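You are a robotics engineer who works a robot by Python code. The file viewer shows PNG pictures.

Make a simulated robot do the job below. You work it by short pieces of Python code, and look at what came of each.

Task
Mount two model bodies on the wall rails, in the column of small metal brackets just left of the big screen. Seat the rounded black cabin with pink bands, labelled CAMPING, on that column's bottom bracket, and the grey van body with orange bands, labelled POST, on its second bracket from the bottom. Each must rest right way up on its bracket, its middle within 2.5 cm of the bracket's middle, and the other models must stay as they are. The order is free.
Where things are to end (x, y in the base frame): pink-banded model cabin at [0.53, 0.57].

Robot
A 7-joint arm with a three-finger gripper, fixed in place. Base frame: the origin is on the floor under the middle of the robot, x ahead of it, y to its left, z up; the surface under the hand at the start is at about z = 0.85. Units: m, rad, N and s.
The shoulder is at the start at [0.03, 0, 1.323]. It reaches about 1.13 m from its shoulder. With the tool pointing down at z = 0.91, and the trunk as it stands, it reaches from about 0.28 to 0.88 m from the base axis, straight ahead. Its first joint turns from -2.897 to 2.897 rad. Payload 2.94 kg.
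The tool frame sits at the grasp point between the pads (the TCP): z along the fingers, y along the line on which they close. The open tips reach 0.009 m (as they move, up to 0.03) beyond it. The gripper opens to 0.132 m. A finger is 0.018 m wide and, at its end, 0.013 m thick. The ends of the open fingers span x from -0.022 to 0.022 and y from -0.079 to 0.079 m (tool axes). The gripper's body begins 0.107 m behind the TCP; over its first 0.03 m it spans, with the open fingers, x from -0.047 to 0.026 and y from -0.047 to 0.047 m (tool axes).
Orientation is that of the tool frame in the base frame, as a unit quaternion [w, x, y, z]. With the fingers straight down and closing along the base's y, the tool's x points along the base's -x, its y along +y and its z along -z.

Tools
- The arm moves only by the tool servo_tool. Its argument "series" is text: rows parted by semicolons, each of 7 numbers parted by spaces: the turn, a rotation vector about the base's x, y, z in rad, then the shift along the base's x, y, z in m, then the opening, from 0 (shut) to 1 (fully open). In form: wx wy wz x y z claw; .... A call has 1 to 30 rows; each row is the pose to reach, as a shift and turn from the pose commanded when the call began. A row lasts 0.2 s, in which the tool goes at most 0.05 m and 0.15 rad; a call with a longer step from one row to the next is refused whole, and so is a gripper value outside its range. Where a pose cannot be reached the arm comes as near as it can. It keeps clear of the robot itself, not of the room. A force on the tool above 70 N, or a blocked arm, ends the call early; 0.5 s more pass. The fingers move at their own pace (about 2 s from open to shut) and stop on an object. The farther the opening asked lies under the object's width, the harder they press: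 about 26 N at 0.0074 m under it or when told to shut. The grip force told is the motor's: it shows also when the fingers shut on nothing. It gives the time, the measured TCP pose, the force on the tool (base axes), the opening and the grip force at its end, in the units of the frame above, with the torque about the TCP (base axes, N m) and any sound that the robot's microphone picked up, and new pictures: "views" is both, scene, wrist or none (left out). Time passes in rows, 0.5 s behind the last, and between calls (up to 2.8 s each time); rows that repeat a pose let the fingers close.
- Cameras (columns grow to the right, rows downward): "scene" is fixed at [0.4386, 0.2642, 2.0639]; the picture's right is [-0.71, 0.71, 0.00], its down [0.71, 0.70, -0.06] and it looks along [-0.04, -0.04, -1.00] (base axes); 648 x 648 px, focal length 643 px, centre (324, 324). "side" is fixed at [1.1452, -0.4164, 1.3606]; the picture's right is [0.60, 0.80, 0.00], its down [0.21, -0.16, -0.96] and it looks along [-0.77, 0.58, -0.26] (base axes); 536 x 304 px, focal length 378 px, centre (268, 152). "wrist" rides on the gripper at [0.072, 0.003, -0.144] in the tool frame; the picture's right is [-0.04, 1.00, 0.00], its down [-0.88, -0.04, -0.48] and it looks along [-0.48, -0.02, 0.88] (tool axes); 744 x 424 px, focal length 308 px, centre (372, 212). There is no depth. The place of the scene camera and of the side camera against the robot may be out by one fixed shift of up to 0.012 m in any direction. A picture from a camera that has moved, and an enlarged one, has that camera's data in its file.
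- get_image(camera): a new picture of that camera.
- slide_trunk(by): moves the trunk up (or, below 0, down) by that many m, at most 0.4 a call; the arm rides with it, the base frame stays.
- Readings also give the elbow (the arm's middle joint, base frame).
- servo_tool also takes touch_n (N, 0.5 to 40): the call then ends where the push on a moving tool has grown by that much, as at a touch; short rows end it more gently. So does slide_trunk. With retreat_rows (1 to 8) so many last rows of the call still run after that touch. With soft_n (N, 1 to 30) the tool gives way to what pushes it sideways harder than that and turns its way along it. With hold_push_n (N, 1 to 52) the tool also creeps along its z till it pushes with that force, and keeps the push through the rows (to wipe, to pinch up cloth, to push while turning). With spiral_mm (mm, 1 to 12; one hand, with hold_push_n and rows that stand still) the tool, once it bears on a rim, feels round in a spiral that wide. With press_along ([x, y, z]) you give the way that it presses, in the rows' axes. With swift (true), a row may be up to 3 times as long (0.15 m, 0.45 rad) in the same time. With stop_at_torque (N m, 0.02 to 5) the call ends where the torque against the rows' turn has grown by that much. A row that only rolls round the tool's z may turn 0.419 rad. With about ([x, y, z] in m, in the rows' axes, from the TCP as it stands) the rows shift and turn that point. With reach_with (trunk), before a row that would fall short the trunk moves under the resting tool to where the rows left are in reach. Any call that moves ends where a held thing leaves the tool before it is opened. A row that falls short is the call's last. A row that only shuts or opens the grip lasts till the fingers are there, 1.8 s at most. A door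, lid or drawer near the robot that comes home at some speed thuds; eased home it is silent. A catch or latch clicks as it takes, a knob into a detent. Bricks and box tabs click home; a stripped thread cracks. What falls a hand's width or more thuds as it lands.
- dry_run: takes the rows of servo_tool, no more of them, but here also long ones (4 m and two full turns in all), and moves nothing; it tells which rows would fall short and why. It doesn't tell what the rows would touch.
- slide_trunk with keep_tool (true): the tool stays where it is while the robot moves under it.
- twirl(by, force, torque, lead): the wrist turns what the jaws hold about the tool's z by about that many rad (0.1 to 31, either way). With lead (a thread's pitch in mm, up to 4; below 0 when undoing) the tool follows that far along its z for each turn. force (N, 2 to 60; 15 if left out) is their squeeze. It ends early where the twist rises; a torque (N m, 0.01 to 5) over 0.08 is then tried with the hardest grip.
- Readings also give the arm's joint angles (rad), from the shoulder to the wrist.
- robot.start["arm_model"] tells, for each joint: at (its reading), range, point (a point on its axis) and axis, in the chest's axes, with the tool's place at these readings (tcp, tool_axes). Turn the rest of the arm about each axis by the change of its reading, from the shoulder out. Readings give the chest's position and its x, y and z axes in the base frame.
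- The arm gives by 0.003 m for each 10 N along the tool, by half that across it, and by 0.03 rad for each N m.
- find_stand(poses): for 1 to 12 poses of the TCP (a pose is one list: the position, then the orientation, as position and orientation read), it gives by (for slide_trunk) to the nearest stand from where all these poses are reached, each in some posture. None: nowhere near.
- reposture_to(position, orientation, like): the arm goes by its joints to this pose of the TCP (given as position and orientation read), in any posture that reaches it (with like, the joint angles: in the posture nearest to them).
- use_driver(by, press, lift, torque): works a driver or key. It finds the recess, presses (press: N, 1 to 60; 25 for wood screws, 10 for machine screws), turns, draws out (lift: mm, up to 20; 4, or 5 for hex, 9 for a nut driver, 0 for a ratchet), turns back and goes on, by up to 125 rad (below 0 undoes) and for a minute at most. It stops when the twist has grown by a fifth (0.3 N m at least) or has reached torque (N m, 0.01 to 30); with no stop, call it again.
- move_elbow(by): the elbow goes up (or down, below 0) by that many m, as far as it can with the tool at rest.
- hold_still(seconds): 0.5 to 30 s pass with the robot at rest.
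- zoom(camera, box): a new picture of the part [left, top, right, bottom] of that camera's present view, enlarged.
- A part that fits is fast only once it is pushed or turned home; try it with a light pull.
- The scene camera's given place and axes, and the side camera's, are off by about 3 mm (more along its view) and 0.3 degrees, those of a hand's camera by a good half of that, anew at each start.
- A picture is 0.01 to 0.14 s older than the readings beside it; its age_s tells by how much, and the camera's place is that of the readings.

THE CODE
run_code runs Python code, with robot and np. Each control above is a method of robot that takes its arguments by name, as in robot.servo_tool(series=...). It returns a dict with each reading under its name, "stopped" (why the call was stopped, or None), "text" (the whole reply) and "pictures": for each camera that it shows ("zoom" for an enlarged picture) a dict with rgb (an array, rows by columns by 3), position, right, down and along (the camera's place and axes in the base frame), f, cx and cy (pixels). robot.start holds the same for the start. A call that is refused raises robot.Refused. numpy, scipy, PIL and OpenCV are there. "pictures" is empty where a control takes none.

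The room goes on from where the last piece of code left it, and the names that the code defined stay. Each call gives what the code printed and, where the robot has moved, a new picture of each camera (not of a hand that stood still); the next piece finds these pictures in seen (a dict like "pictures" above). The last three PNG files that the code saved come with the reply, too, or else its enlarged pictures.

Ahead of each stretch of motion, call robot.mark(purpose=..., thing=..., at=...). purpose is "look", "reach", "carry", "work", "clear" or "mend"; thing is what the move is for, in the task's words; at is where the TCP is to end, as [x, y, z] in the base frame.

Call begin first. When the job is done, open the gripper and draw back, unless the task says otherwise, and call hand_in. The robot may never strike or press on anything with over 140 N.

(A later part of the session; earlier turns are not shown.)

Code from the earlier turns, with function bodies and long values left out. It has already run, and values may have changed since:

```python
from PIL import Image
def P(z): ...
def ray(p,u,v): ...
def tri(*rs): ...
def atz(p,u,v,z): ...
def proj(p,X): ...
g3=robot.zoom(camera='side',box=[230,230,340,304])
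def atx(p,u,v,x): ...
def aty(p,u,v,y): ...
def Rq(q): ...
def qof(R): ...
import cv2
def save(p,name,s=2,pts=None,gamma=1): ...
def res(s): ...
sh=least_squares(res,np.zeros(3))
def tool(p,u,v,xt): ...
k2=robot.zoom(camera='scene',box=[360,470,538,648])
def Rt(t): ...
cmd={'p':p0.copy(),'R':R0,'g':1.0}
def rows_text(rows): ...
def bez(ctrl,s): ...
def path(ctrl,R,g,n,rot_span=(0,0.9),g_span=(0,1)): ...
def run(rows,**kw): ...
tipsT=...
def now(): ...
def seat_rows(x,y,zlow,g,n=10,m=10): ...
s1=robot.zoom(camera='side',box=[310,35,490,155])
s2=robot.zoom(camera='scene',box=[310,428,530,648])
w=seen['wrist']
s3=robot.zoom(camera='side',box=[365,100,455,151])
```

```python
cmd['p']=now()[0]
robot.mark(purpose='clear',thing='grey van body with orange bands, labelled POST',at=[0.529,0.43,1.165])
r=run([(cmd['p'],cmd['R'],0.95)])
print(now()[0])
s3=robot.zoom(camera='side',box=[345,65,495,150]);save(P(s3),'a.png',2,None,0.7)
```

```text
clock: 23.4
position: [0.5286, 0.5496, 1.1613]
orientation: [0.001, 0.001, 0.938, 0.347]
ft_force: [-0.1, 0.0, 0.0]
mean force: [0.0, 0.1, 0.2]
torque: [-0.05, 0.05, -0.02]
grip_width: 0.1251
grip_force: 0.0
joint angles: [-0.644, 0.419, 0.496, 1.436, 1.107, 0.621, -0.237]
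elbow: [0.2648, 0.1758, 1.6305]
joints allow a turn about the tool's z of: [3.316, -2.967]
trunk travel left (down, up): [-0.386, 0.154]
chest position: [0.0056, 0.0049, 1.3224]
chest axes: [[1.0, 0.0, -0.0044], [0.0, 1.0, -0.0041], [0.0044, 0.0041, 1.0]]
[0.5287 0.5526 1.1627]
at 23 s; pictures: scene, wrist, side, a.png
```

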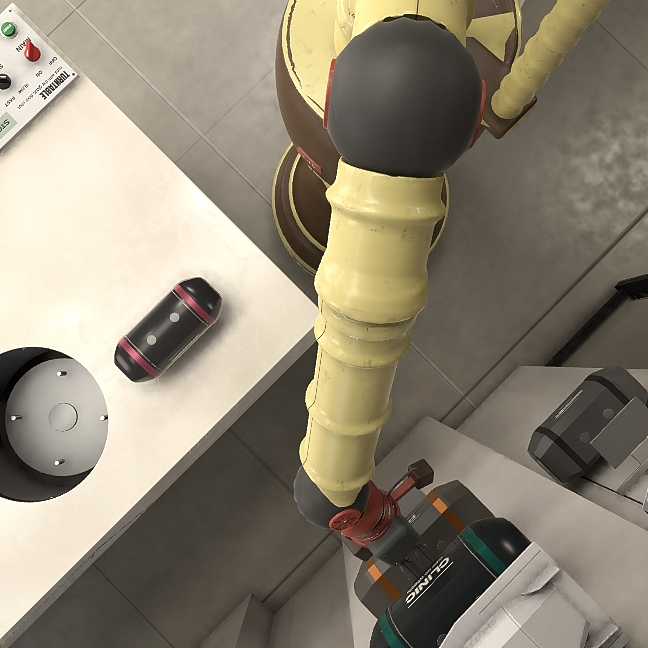

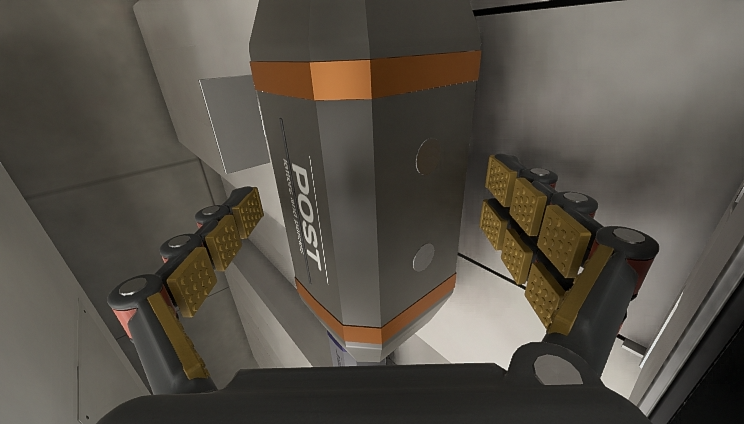

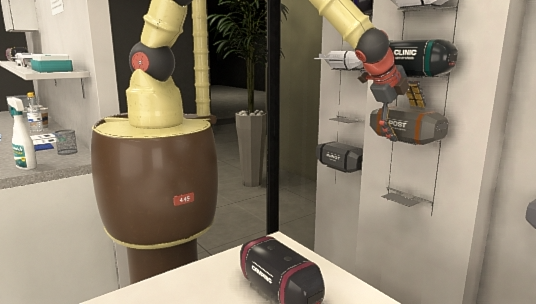

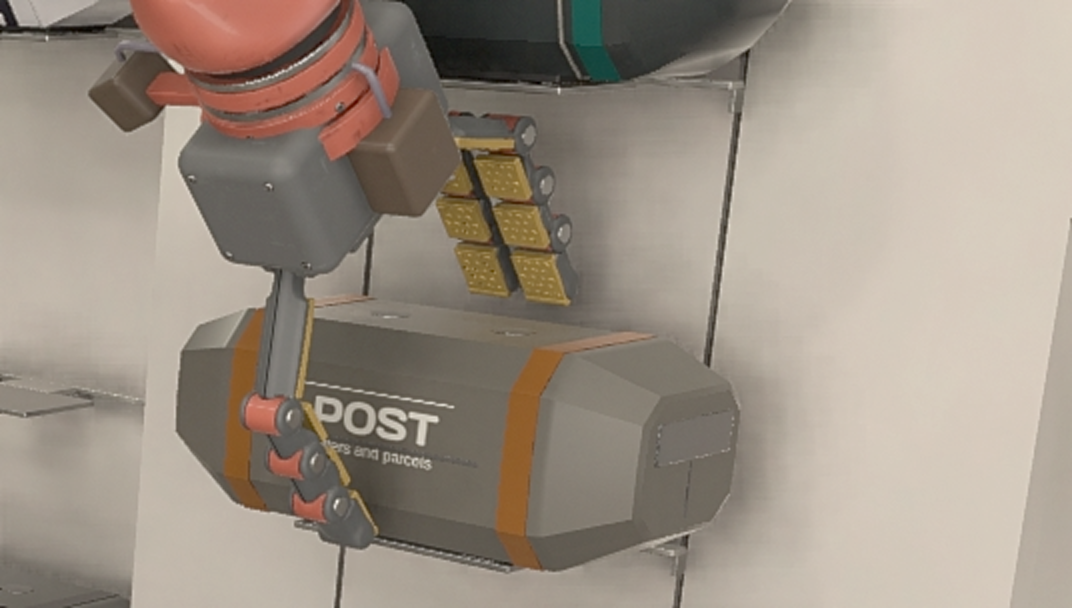

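```python
xx=0.5296+0.022
print('tip',atx(P(s3),568/2,304/2,xx),'knuckle top',atx(P(s3),526/2,116/2,xx),'van top 1.1914; upper plate',aty(P(s3),559/2,93/2,0.531))
c1=robot.zoom(camera='side',box=[225,230,335,304]);c2=robot.zoom(camera='scene',box=[108,270,232,394])
print(tri(ray(P(c2),348.5,247),ray(P(g3),210,71)))
save(P(c1),'a.png',2,None,0.6);save(P(c2),'b.png',1.5,None,0.6)
```

```text
tip [0.5516 0.6012 1.1972] knuckle top [0.5516 0.5568 1.2743] van top 1.1914; upper plate [0.5798 0.531  1.2859]
(array([0.5686, 0.0281, 0.9505]), [0.0004, 0.0004])
at 23 s; pictures: a.png, b.png
```

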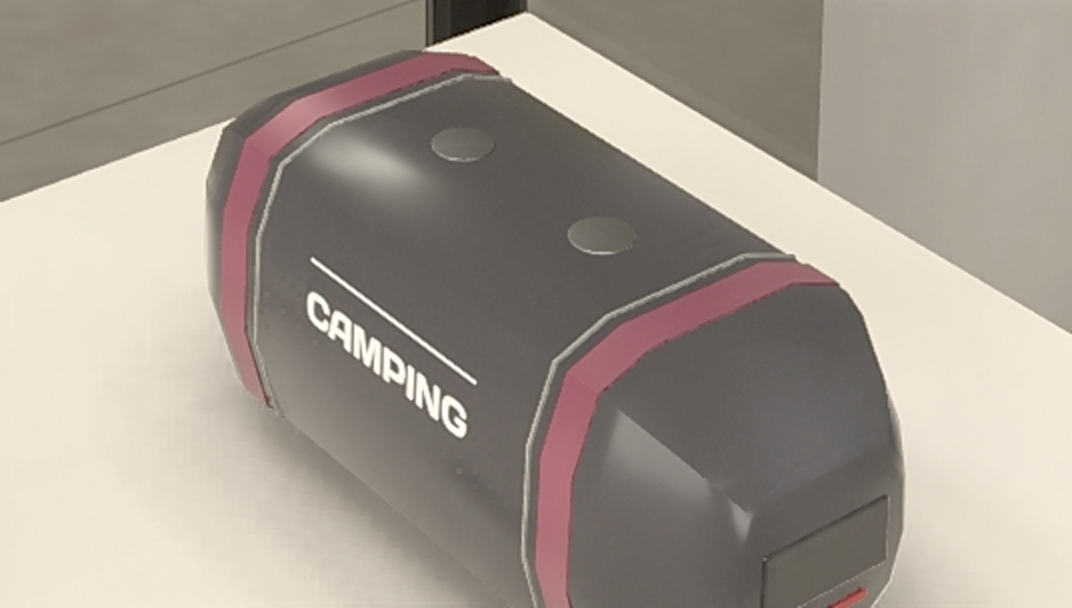

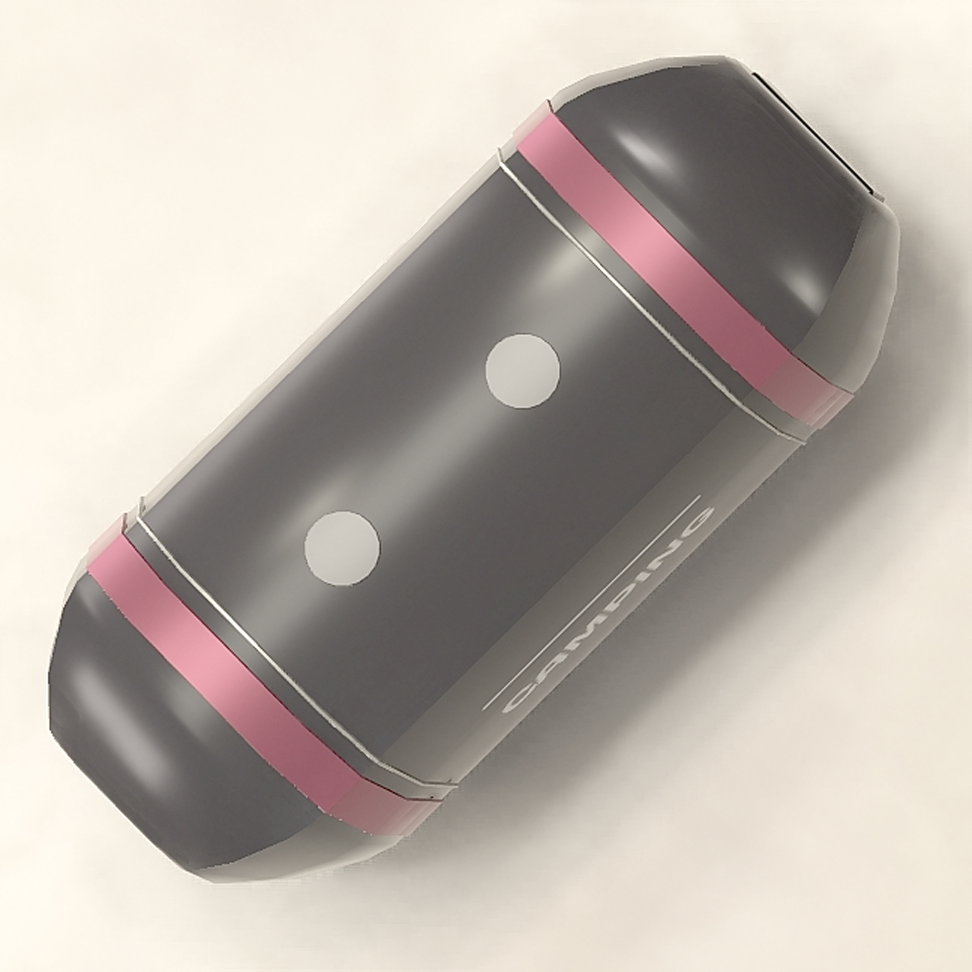

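```python
X=[]
for a,b in [((139,517),(554,361)),((142,497),(531,445)),((501,163),(279,166)),((499,148),(259,236))]:
    x,e=tri(ray(P(c2),a[0]/1.5,a[1]/1.5),ray(P(c1),b[0]/2,b[1]/2));print(x,e);X.append(x)
xr=(X[2][0]+X[3][0])/2
for u in [(276,408),(255,345),(259,236),(279,166),(329,122),(397,96),(466,76),(510,80)]: print(atx(P(c1),u[0]/2,u[1]/2,xr)-[0,0.028,0.9025])
for u in [(727,397),(781,436),(805,442)]: print('s',atx(P(c2),u[0]/1.5,u[1]/1.5,xr)-[0,0.028,0.9025])
xr=(X[0][0]+X[1][0])/2
for u in [(524,562),(531,445),(554,361),(606,314),(677,281),(748,255),(793,256)]: print(atx(P(c1),u[0]/2,u[1]/2,xr)-[0,0.028,0.9025])
```

```text
[ 0.6527 -0.0098  0.9443] [0.0009, 0.0009]
[ 0.653  -0.0171  0.9251] [0.0012, 0.0012]
[ 0.5404 -0.01    0.9438] [0.0003, 0.0003]
[ 0.5401 -0.0169  0.9257] [0.0006, 0.0006]
[ 0.5403 -0.0397 -0.0303]
[ 0.5403 -0.046  -0.0087]
[ 0.5403 -0.0442  0.0229]
[ 0.5403 -0.0376  0.0411]
[ 0.5403 -0.0215  0.0484]
[0.5403 0.0008 0.0487]
[0.5403 0.0242 0.047 ]
[0.5403 0.0395 0.0408]
s [0.5403 0.0368 0.0519]
s [0.5403 0.0469 0.0254]
s [ 0.5403  0.0464 -0.0077]
[ 0.6528 -0.0453 -0.0092]
[ 0.6528 -0.0435  0.0217]
[ 0.6528 -0.0368  0.0414]
[ 0.6528 -0.021   0.0478]
[0.6528 0.0012 0.0482]
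[0.6528 0.0244 0.0467]
[0.6528 0.0397 0.0408]
at 23 s; pictures: none, as the robot has not moved
```

```python
k4=robot.zoom(camera='side',box=[385,33,475,84]);save(P(k4),'a.png',2,None,0.5)
print(atx(P(k4),0,0,0.6))
```

```text
[0.6    0.324  1.3947]
at 23 s; pictures: a.png
```

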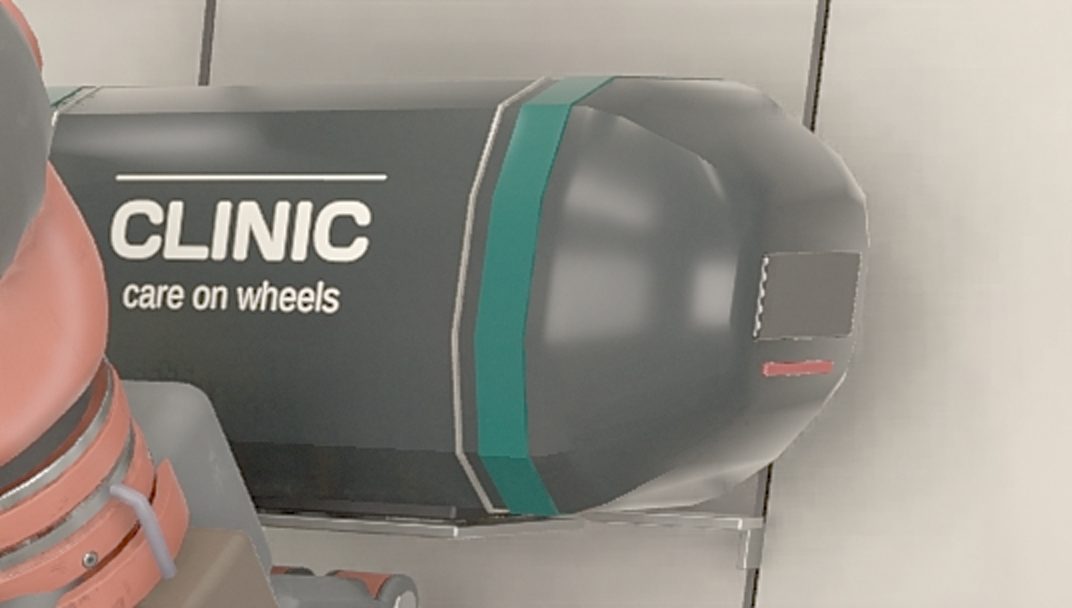

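```python
x,e=tri(ray(P(k2),103,501),ray(P(k4),454/2,339/2));print(x,e)
for u in [(548,79),(501,105),(472,190),(454,339),(459,453),(494,510)]: print(atx(P(k4),u[0]/2,u[1]/2,x[0])-[0,0.5575,1.289])
half=np.array([(0.029,0.002),(0.0405,0.016),(0.0455,0.0395),(0.044,0.0705),(0.0375,0.0885),(0.023,0.0945),(0,0.096)])
poly=np.r_[half,half[::-1][1:]*[-1,1]]
def fwd(w): return 0.008+np.sqrt(0.0575**2-(w/2+0.0135-0.035)**2)-0.0365
from PIL import ImageDraw
img=Image.new('RGB',(1500,760),'white');dr=ImageDraw.Draw(img)
for k,(t,ty,tz,w) in enumerate([(40,-0.008,0.0615,0.107),(44,-0.011,0.062,0.107),(48,-0.013,0.064,0.107)]):
    f=lambda p:(260+500*k+p[0]*2800,720-p[1]*2800)
    dr.polygon([f(p) for p in poly],outline='black')
    c,s=np.cos(np.radians(t)),np.sin(np.radians(t));v=np.array([c,s]);zz=np.array([s,-c]);o=np.array([ty,tz])
    for ww,col in ((w,'red'),(0.128,'blue')):
        for sg in (1,-1):
            tip=o+sg*v*ww/2+zz*fwd(ww)
            dr.polygon([f(tip),f(tip+sg*v*0.013),f(tip+sg*v*0.0135-zz*0.081),f(tip+sg*v*0.002-zz*0.081)],outline=col)
            for d in (0.029,0.055,0.081):
                kk=tip+sg*v*0.0135-zz*d;dr.ellipse([*f(kk+[-0.0075,0.0075]),*f(kk+[0.0075,-0.0075])],outline=col)
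    dr.polygon([f(o+v*a-zz*b) for a,b in ((0.047,0.107),(0.047,0.16),(-0.047,0.16),(-0.047,0.107))],outline='gray')
    dr.line([f((-0.09,0)),f((0.06,0)),f((0.06,0.25))],fill='green');dr.line([f((-0.0265,0.183)),f((0.06,0.183))],fill='green')
    dr.line([f(p) for p in [(-0.051,0.25),(-0.051,0.203),(-0.037,0.188),(0.026,0.188)]],fill='orange')
    print(t,'width',(poly@v).max()-(poly@v).min(),'centre v',((poly@v).max()+(poly@v).min())/2,o@v)
img.save('a.png')
```

```text
[0.5846 0.5108 1.3286] [0.0019, 0.0019]
[ 0.5846 -0.0171  0.0948]
[ 0.5846 -0.0346  0.0892]
[ 0.5846 -0.0424  0.0715]
[ 0.5846 -0.0433  0.0401]
[ 0.5846 -0.0366  0.0156]
[ 0.5846 -0.02    0.0026]
40 width 0.10654308370529769 centre v 0.032341828221571556 0.03340308245077034
44 width 0.10792404576722356 centre v 0.034490485414708894 0.035156081164732664
48 width 0.10877921272665868 centre v 0.03647110842987724 0.03886257094788808
at 23 s; pictures: a.png
```

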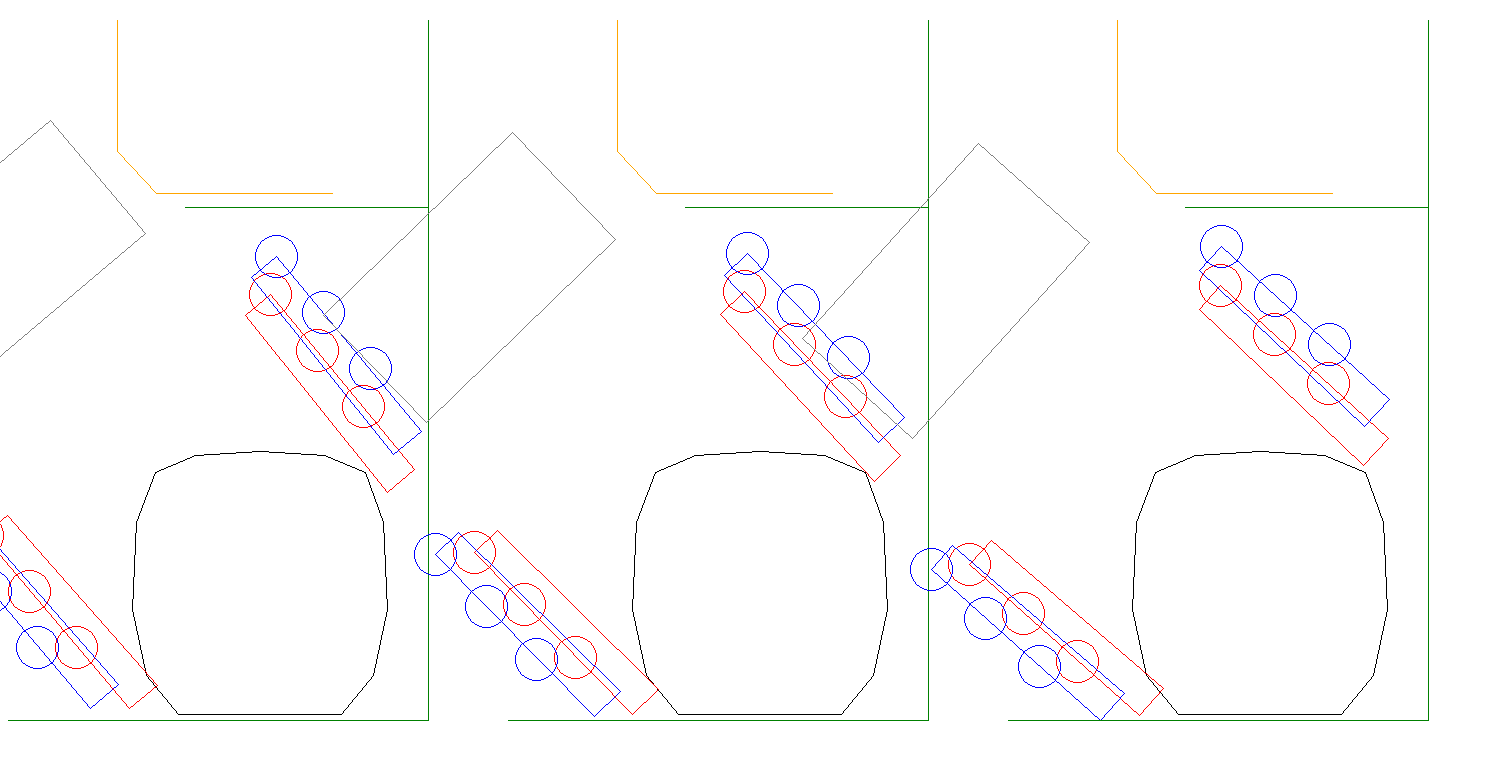

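```python
from matplotlib.path import Path as MP
```

```text
Traceback (most recent call last):
  File "code25", line 2, in <module>
    from matplotlib.path import Path as MP
ModuleNotFoundError: No module named 'matplotlib'
at 23 s; pictures: none, as the robot has not moved
```

```python
def hand2d(p,R,g):
    w=0.132*g;v=R.apply([0,1,0])[1:];zz=R.apply([0,0,1])[1:];o=np.array(p[1:]);pts=[]
    for sg in (1,-1):
        tip=o+sg*v*w/2+zz*fwd(w)
        for d in np.linspace(0,0.081,28): pts.append((tip-zz*d+sg*v*0.002*d/0.081,0))
        pts.append((tip+sg*v*0.008-zz*0.005,0.0058))
        for d in (0.029,0.055,0.081): pts.append((tip+sg*v*0.0135-zz*d,0.0075))
        k3_=tip+sg*v*0.0135-zz*0.081;b=o+sg*v*0.035-zz*0.109
        for a in np.linspace(0,1,12): pts.append((k3_*a+b*(1-a),0.005))
        for d in np.linspace(0.107,0.3,50): pts.append((o+sg*v*0.047-zz*d,0))
    return pts
def clear(p,R,g,pl):
    c=(np.array(pl)*1000).astype(np.float32)
    return min(-cv2.pointPolygonTest(c,(float(q[0]*1000),float(q[1]*1000)),True)/1000-rad for q,rad in hand2d(p,R,g))
T2=42;zt2=Rt(T2).apply([0,0,1])
gc=np.array([0.5965,0.034-0.0095,0.9098]);pre=gc-0.05*zt2
a=now()[0];cmd['p']=a.copy();keep=dict(cmd)
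ys=[0.002,0.008,0.018,0.032,0.05,0.07,0.09,0.108,0.12,0.125]
out=[(a+[0,-y,np.interp(y,[0,0.008,0.05,0.125],[0,0.003,0.003,0.008])],cmd['R'],0.95) for y in ys]
cmd['p']=out[-1][0]
rows=path([[0.55,0.22,1.17],pre-0.19*zt2,pre],Rt(T2),1.0,22)
print([round(clear(*q,poly+[0.034,0.85]),3) for q in rows])
print(max(np.linalg.norm(rows[i+1][0]-rows[i][0]) for i in range(len(rows)-1)))
cmd.update(keep)
print(robot.dry_run(series=rows_text(out[2:]+rows))['text'])
```

```text
[0.336, 0.328, 0.317, 0.301, 0.281, 0.258, 0.232, 0.207, 0.18, 0.155, 0.132, 0.115, 0.1, 0.09, 0.084, 0.082, 0.078, 0.068, 0.058, 0.048, 0.042, 0.04]
0.041910499391893306
every row is in reach
at 23 s; pictures: scene, wrist, side
```

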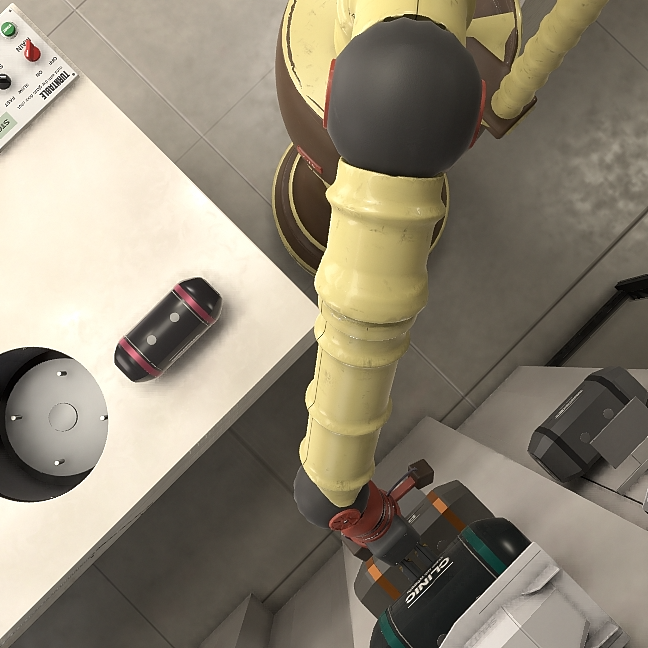

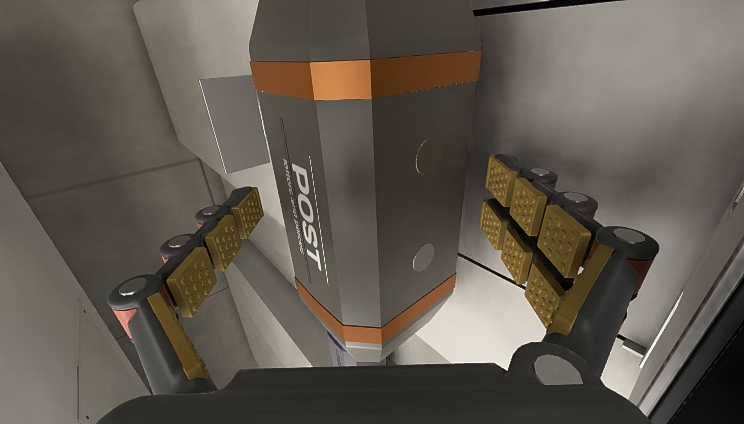

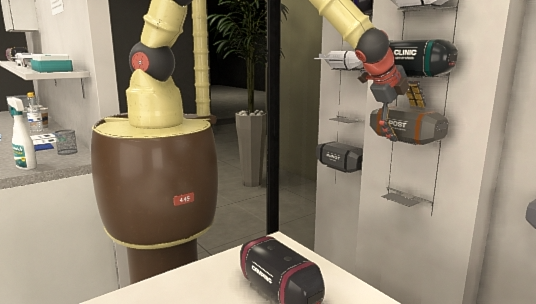

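```python
robot.mark(purpose='clear',thing='grey van body with orange bands, labelled POST',at=[float(v) for v in out[-1][0]])
r=run(out)
if not r['stopped']:
    robot.mark(purpose='reach',thing='rounded black cabin with pink bands, labelled CAMPING',at=[float(v) for v in gc])
    r=run(rows)
print(now()[0],pre)
p1=np.array(r['position']);R1=Rq(r['orientation'])
pts=[p1+R1.apply(X)-sh.x for X in tipsT]
s1=robot.zoom(camera='side',box=[175,215,332,304]);save(P(s1),'a.png',2,pts,0.7)
w1=robot.zoom(camera='wrist',box=[150,40,620,308]);save(P(w1),'b.png',1.5,None,0.7)
s3=robot.zoom(camera='side',box=[365,100,455,151]);save(P(s3),'c.png',2,None,0.7)
```

```text
clock: 25.7
position: [0.5292, 0.4249, 1.1699]
orientation: [-0.001, 0.001, 0.938, 0.347]
ft_force: [-0.9, -0.7, 0.0]
torque: [-0.03, -0.05, 0.01]
grip_width: 0.1251
grip_force: 0.1
joint angles: [-0.463, 0.246, 0.585, 1.593, 1.131, 0.702, -0.435]
elbow: [0.2517, 0.1093, 1.6608]
joints allow a turn about the tool's z of: [3.491, -2.793]
trunk travel left (down, up): [-0.386, 0.154]
chest position: [0.0061, 0.0036, 1.3211]
chest axes: [[1.0, 0.0, -0.0043], [0.0, 1.0, -0.0029], [0.0043, 0.0029, 1.0]]
clock: 31.0
position: [0.5978, -0.0125, 0.9456]
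orientation: [0.001, -0.002, 0.934, 0.358]
ft_force: [0.1, 0.2, -0.5]
torque: [-0.01, -0.02, 0.02]
grip_width: 0.1312
grip_force: 0.0
joint angles: [0.33, 0.681, 0.7, 1.288, 0.876, 0.97, -1.031]
elbow: [0.3778, -0.1198, 1.4976]
joints allow a turn about the tool's z of: [4.014, -2.094]
trunk travel left (down, up): [-0.386, 0.154]
chest position: [0.0083, -0.0008, 1.3218]
chest axes: [[1.0, 0.0, -0.0055], [0.0, 1.0, 0.0005], [0.0055, -0.0005, 1.0]]
[ 0.5979 -0.0114  0.9459] [ 0.5965 -0.009   0.947 ]
at 31 s; pictures: scene, wrist, side, a.png, b.png, c.png
```

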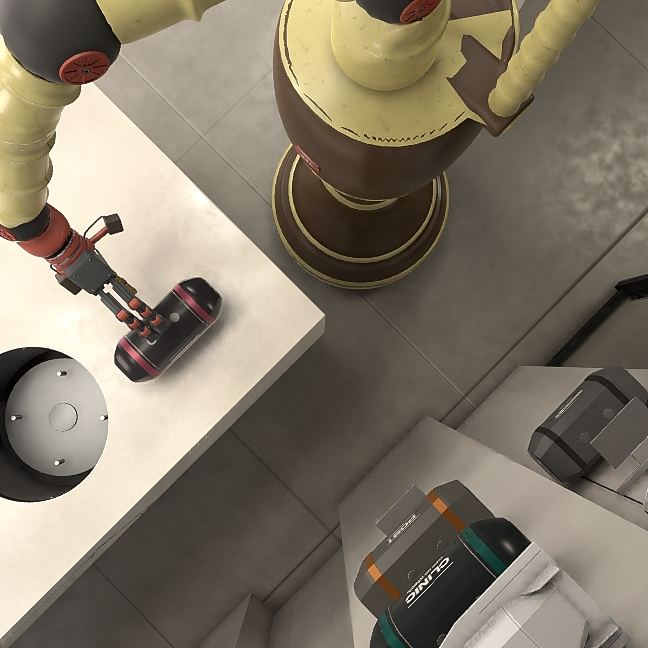

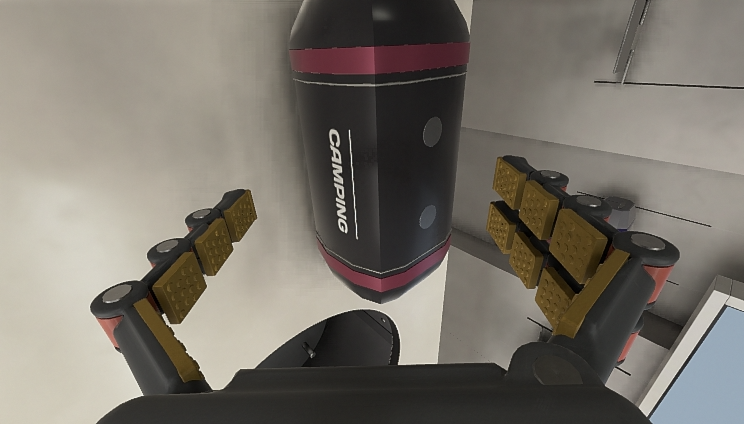

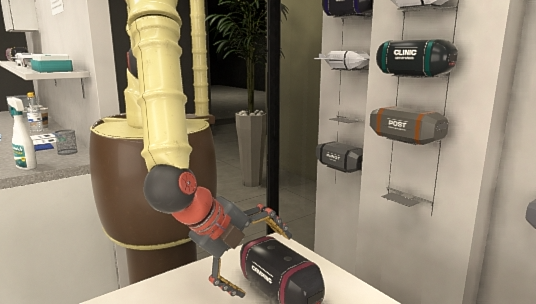

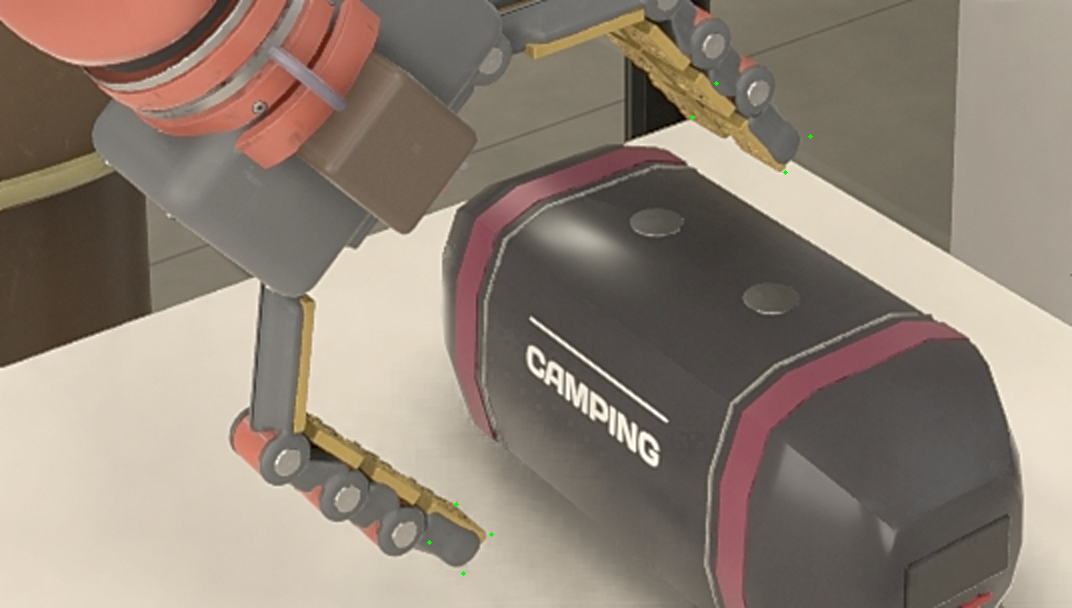

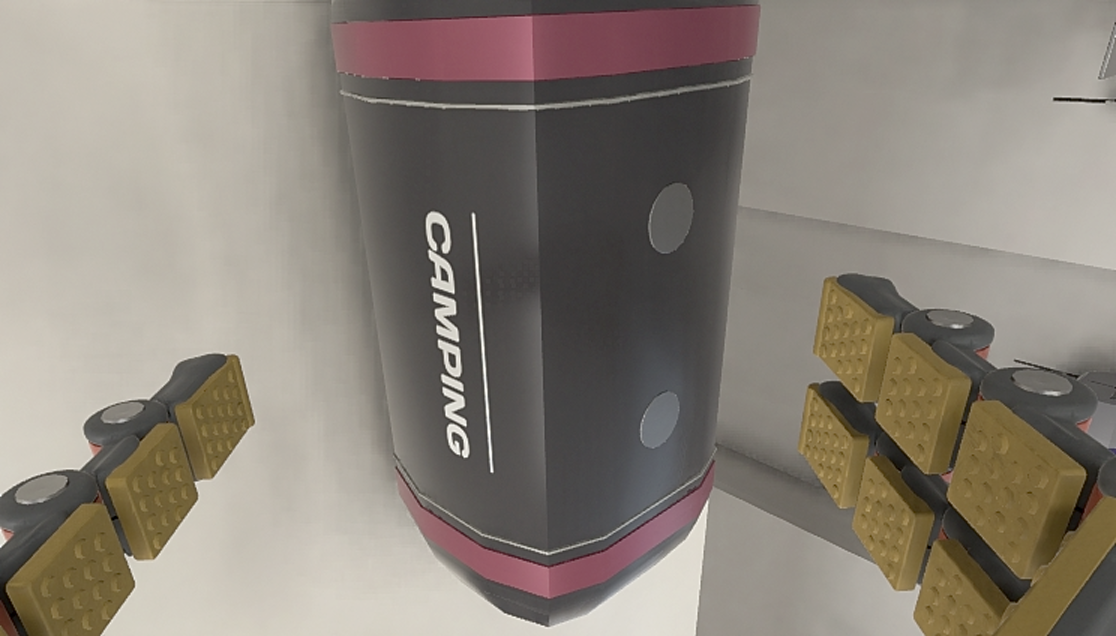

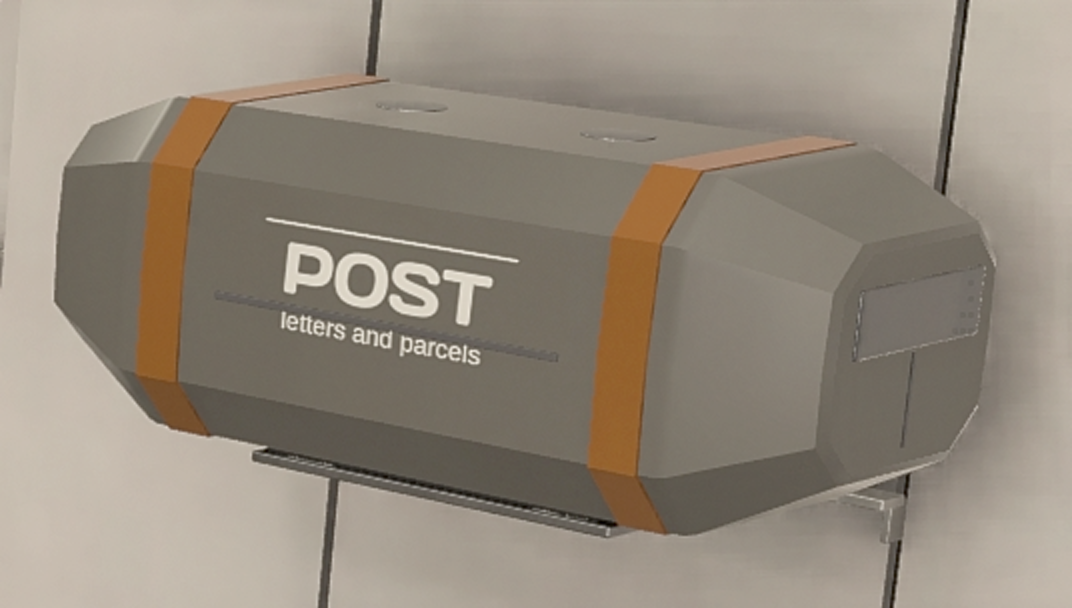

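```python
print(atz(P(w1),671/1.5,218/1.5,0.9462),atz(P(w1),659.5/1.5,419/1.5,0.9462))
cmd['p']=(now()[0]+p1)/2
gc=np.array([0.5968,0.0253,0.9102])
r=run(path([gc],Rt(T2),1.0,8),touch_n=4)
print(now()[0])
if not r['stopped']:
    r=run([(cmd['p'],cmd['R'],0.68)])
p1=np.array(r['position']);R1=Rq(r['orientation']);print(now()[0])
s1=robot.zoom(camera='side',box=[175,215,332,304]);save(P(s1),'a.png',2,None,0.7)
w1=robot.zoom(camera='wrist',box=[150,40,620,308]);save(P(w1),'b.png',1.5,None,0.7)
```

```text
[0.5702 0.0338 0.9462] [0.6249 0.0335 0.9462]
clock: 33.8
position: [0.5959, 0.025, 0.9097]
orientation: [0.001, -0.002, 0.934, 0.358]
ft_force: [0.2, 0.0, 0.5]
torque: [0.05, -0.01, 0.02]
grip_width: 0.1312
grip_force: 0.0
joint angles: [0.269, 0.728, 0.731, 1.264, 0.949, 0.918, -1.065]
elbow: [0.3928, -0.0983, 1.4705]
joints allow a turn about the tool's z of: [4.014, -2.094]
trunk travel left (down, up): [-0.386, 0.154]
chest position: [0.0084, -0.0003, 1.3218]
chest axes: [[1.0, 0.0, -0.0056], [0.0, 1.0, 0.0002], [0.0056, -0.0002, 1.0]]
[0.5966 0.0269 0.9107]
clock: 35.0
position: [0.5963, 0.0247, 0.911]
orientation: [-0.002, -0.003, 0.932, 0.362]
ft_force: [-2.2, 2.6, 9.2]
mean force: [-0.43, 0.74, 3.4]
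torque: [0.15, 0.01, -0.01]
grip_width: 0.1058
grip_force: 26.0
joint angles: [0.269, 0.728, 0.728, 1.262, 0.948, 0.929, -1.059]
elbow: [0.3939, -0.0978, 1.4727]
joints allow a turn about the tool's z of: [4.014, -2.094]
trunk travel left (down, up): [-0.386, 0.154]
chest position: [0.0054, -0.0004, 1.3217]
chest axes: [[1.0, 0.0001, -0.0043], [-0.0001, 1.0, -0.0001], [0.0043, 0.0001, 1.0]]
[0.5951 0.028  0.9131]
at 35 s; pictures: scene, wrist, side, a.png, b.png
```

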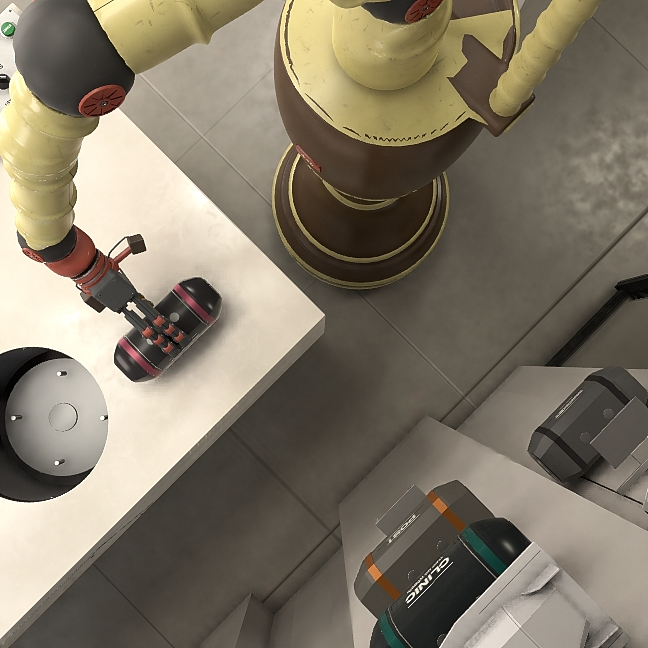

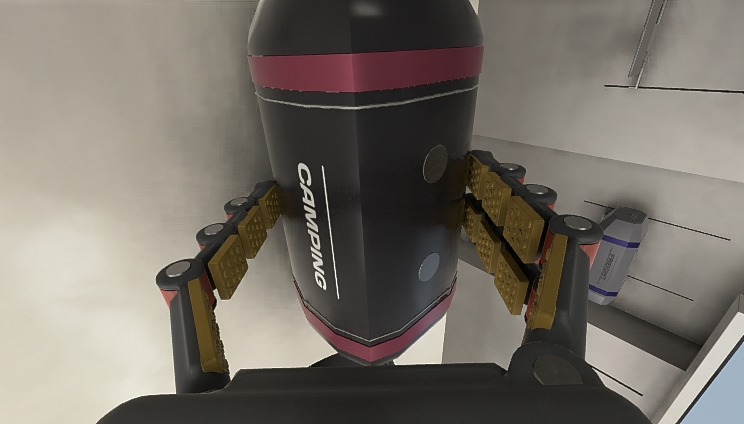

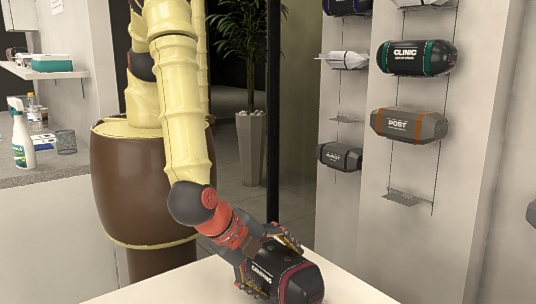

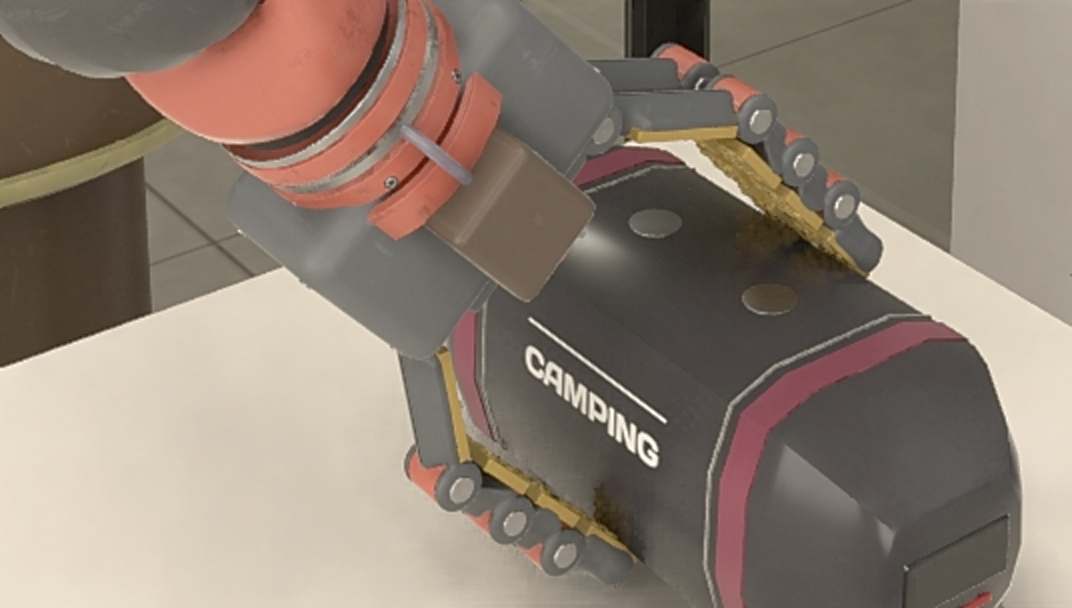

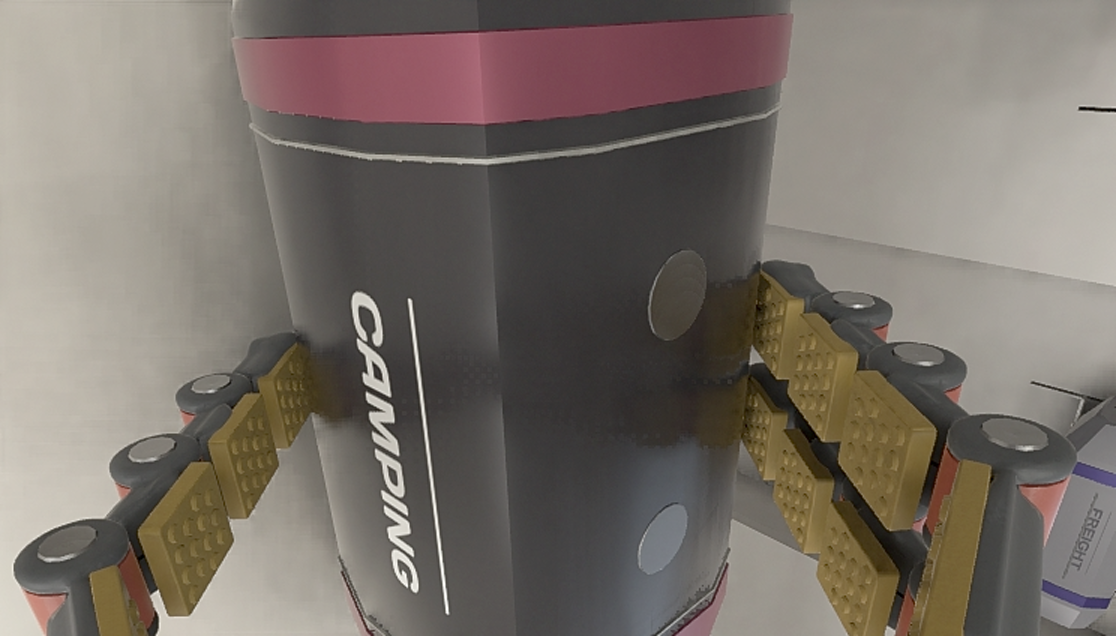

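```python
wg=P(w1)
robot.mark(purpose='carry',thing='rounded black cabin with pink bands, labelled CAMPING',at=[0.529,0.557,0.975])
r=run(path([cmd['p']+[0,0,0.03]],Rt(42.4),0.68,5))
p1=np.array(r['position']);R1=Rq(r['orientation']);print(now()[0])
s1=robot.zoom(camera='side',box=[175,215,332,304]);save(P(s1),'a.png',2,None,0.7)
w1=robot.zoom(camera='wrist',box=[150,40,620,308]);save(P(w1),'b.png',1.5,None,0.7)
```

```text
clock: 36.3
position: [0.5946, 0.0267, 0.9414]
orientation: [-0.002, -0.001, 0.931, 0.364]
ft_force: [0.5, -0.6, -1.0]
torque: [-0.07, -0.01, 0.0]
grip_width: 0.1058
grip_force: 26.0
joint angles: [0.271, 0.665, 0.726, 1.306, 0.939, 0.942, -1.04]
elbow: [0.3821, -0.0991, 1.4999]
joints allow a turn about the tool's z of: [4.014, -2.094]
trunk travel left (down, up): [-0.386, 0.154]
chest position: [0.0075, -0.0001, 1.3215]
chest axes: [[1.0, 0.0, -0.0057], [0.0, 1.0, 0.0], [0.0057, 0.0, 1.0]]
[0.5937 0.0279 0.9408]
at 36 s; pictures: scene, wrist, side, a.png, b.png
```

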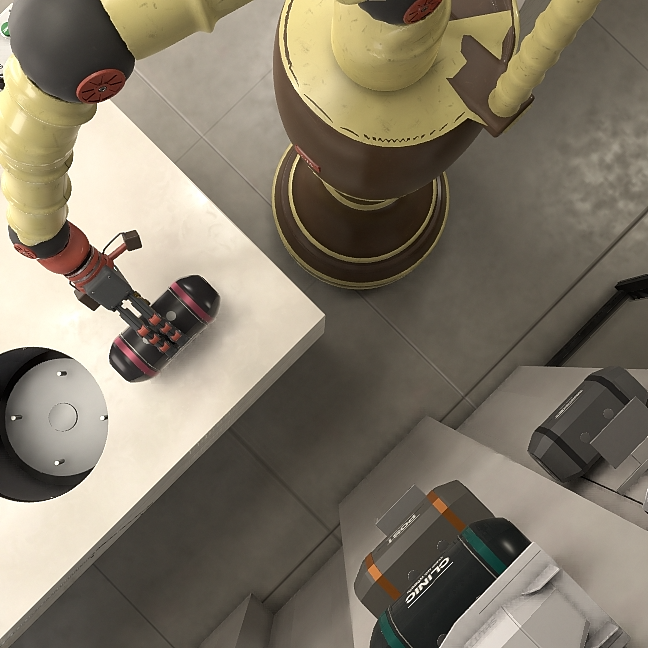

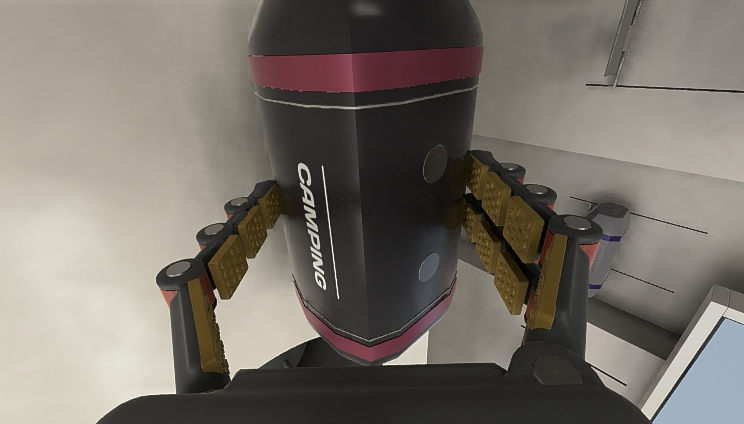

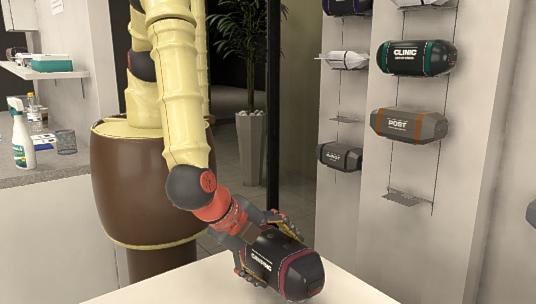

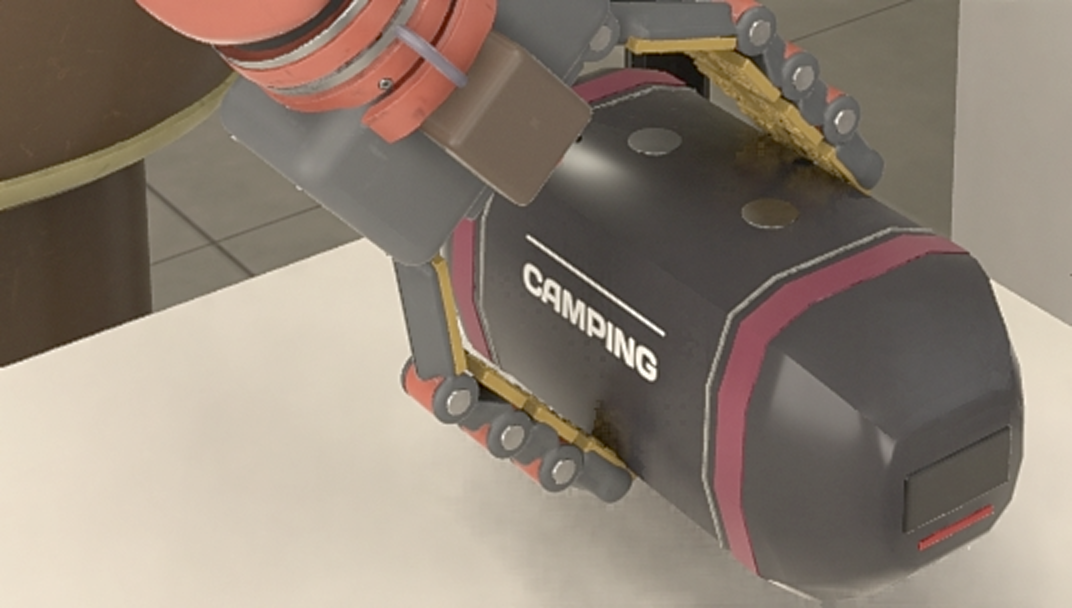

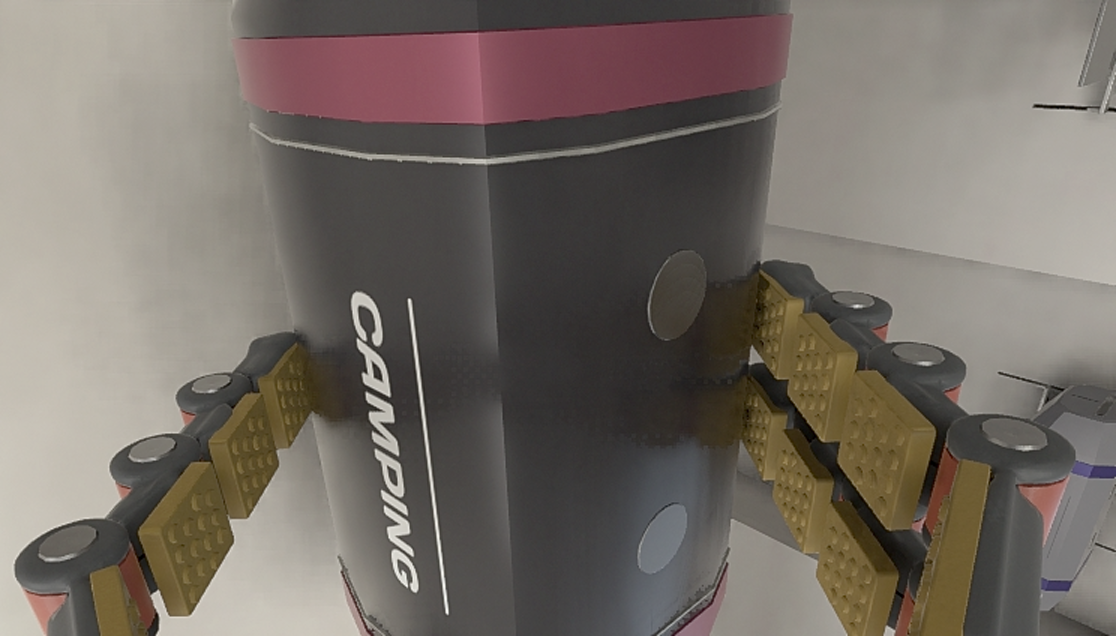

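```python
cmd['p']=(now()[0]+p1)/2
pre=np.array([0.529,0.465,0.986])
rows=path([[0.59,0.06,0.99],[0.529,0.28,0.99],pre],Rt(42.3),0.68,20)
print(robot.dry_run(series=rows_text(rows))['text'])
r=run(rows)
p1=np.array(r['position']);R1=Rq(r['orientation']);print(now()[0])
s1=robot.zoom(camera='side',box=[310,115,490,225]);save(P(s1),'a.png',2,None,0.7)
w1=robot.zoom(camera='wrist',box=[150,40,620,308]);save(P(w1),'b.png',1.5,None,0.7)
s2=robot.zoom(camera='scene',box=[290,400,490,600]);save(P(s2),'c.png',1.5,None,0.7)
```

```text
every row is in reach
clock: 40.8
position: [0.5313, 0.4634, 0.9841]
orientation: [-0.001, -0.001, 0.932, 0.362]
ft_force: [0.1, 0.3, -2.6]
torque: [-0.02, -0.01, -0.02]
grip_width: 0.1058
grip_force: 25.7
joint angles: [-0.511, 0.536, 0.771, 1.354, 1.494, 0.635, -0.829]
elbow: [0.3271, 0.1677, 1.5318]
joints allow a turn about the tool's z of: [4.014, -2.618]
trunk travel left (down, up): [-0.386, 0.154]
chest position: [0.0077, 0.0049, 1.3216]
chest axes: [[1.0, 0.0, -0.0048], [0.0, 1.0, -0.0037], [0.0048, 0.0037, 1.0]]
[0.5317 0.4652 0.9853]
at 41 s; pictures: scene, wrist, side, a.png, b.png, c.png
```

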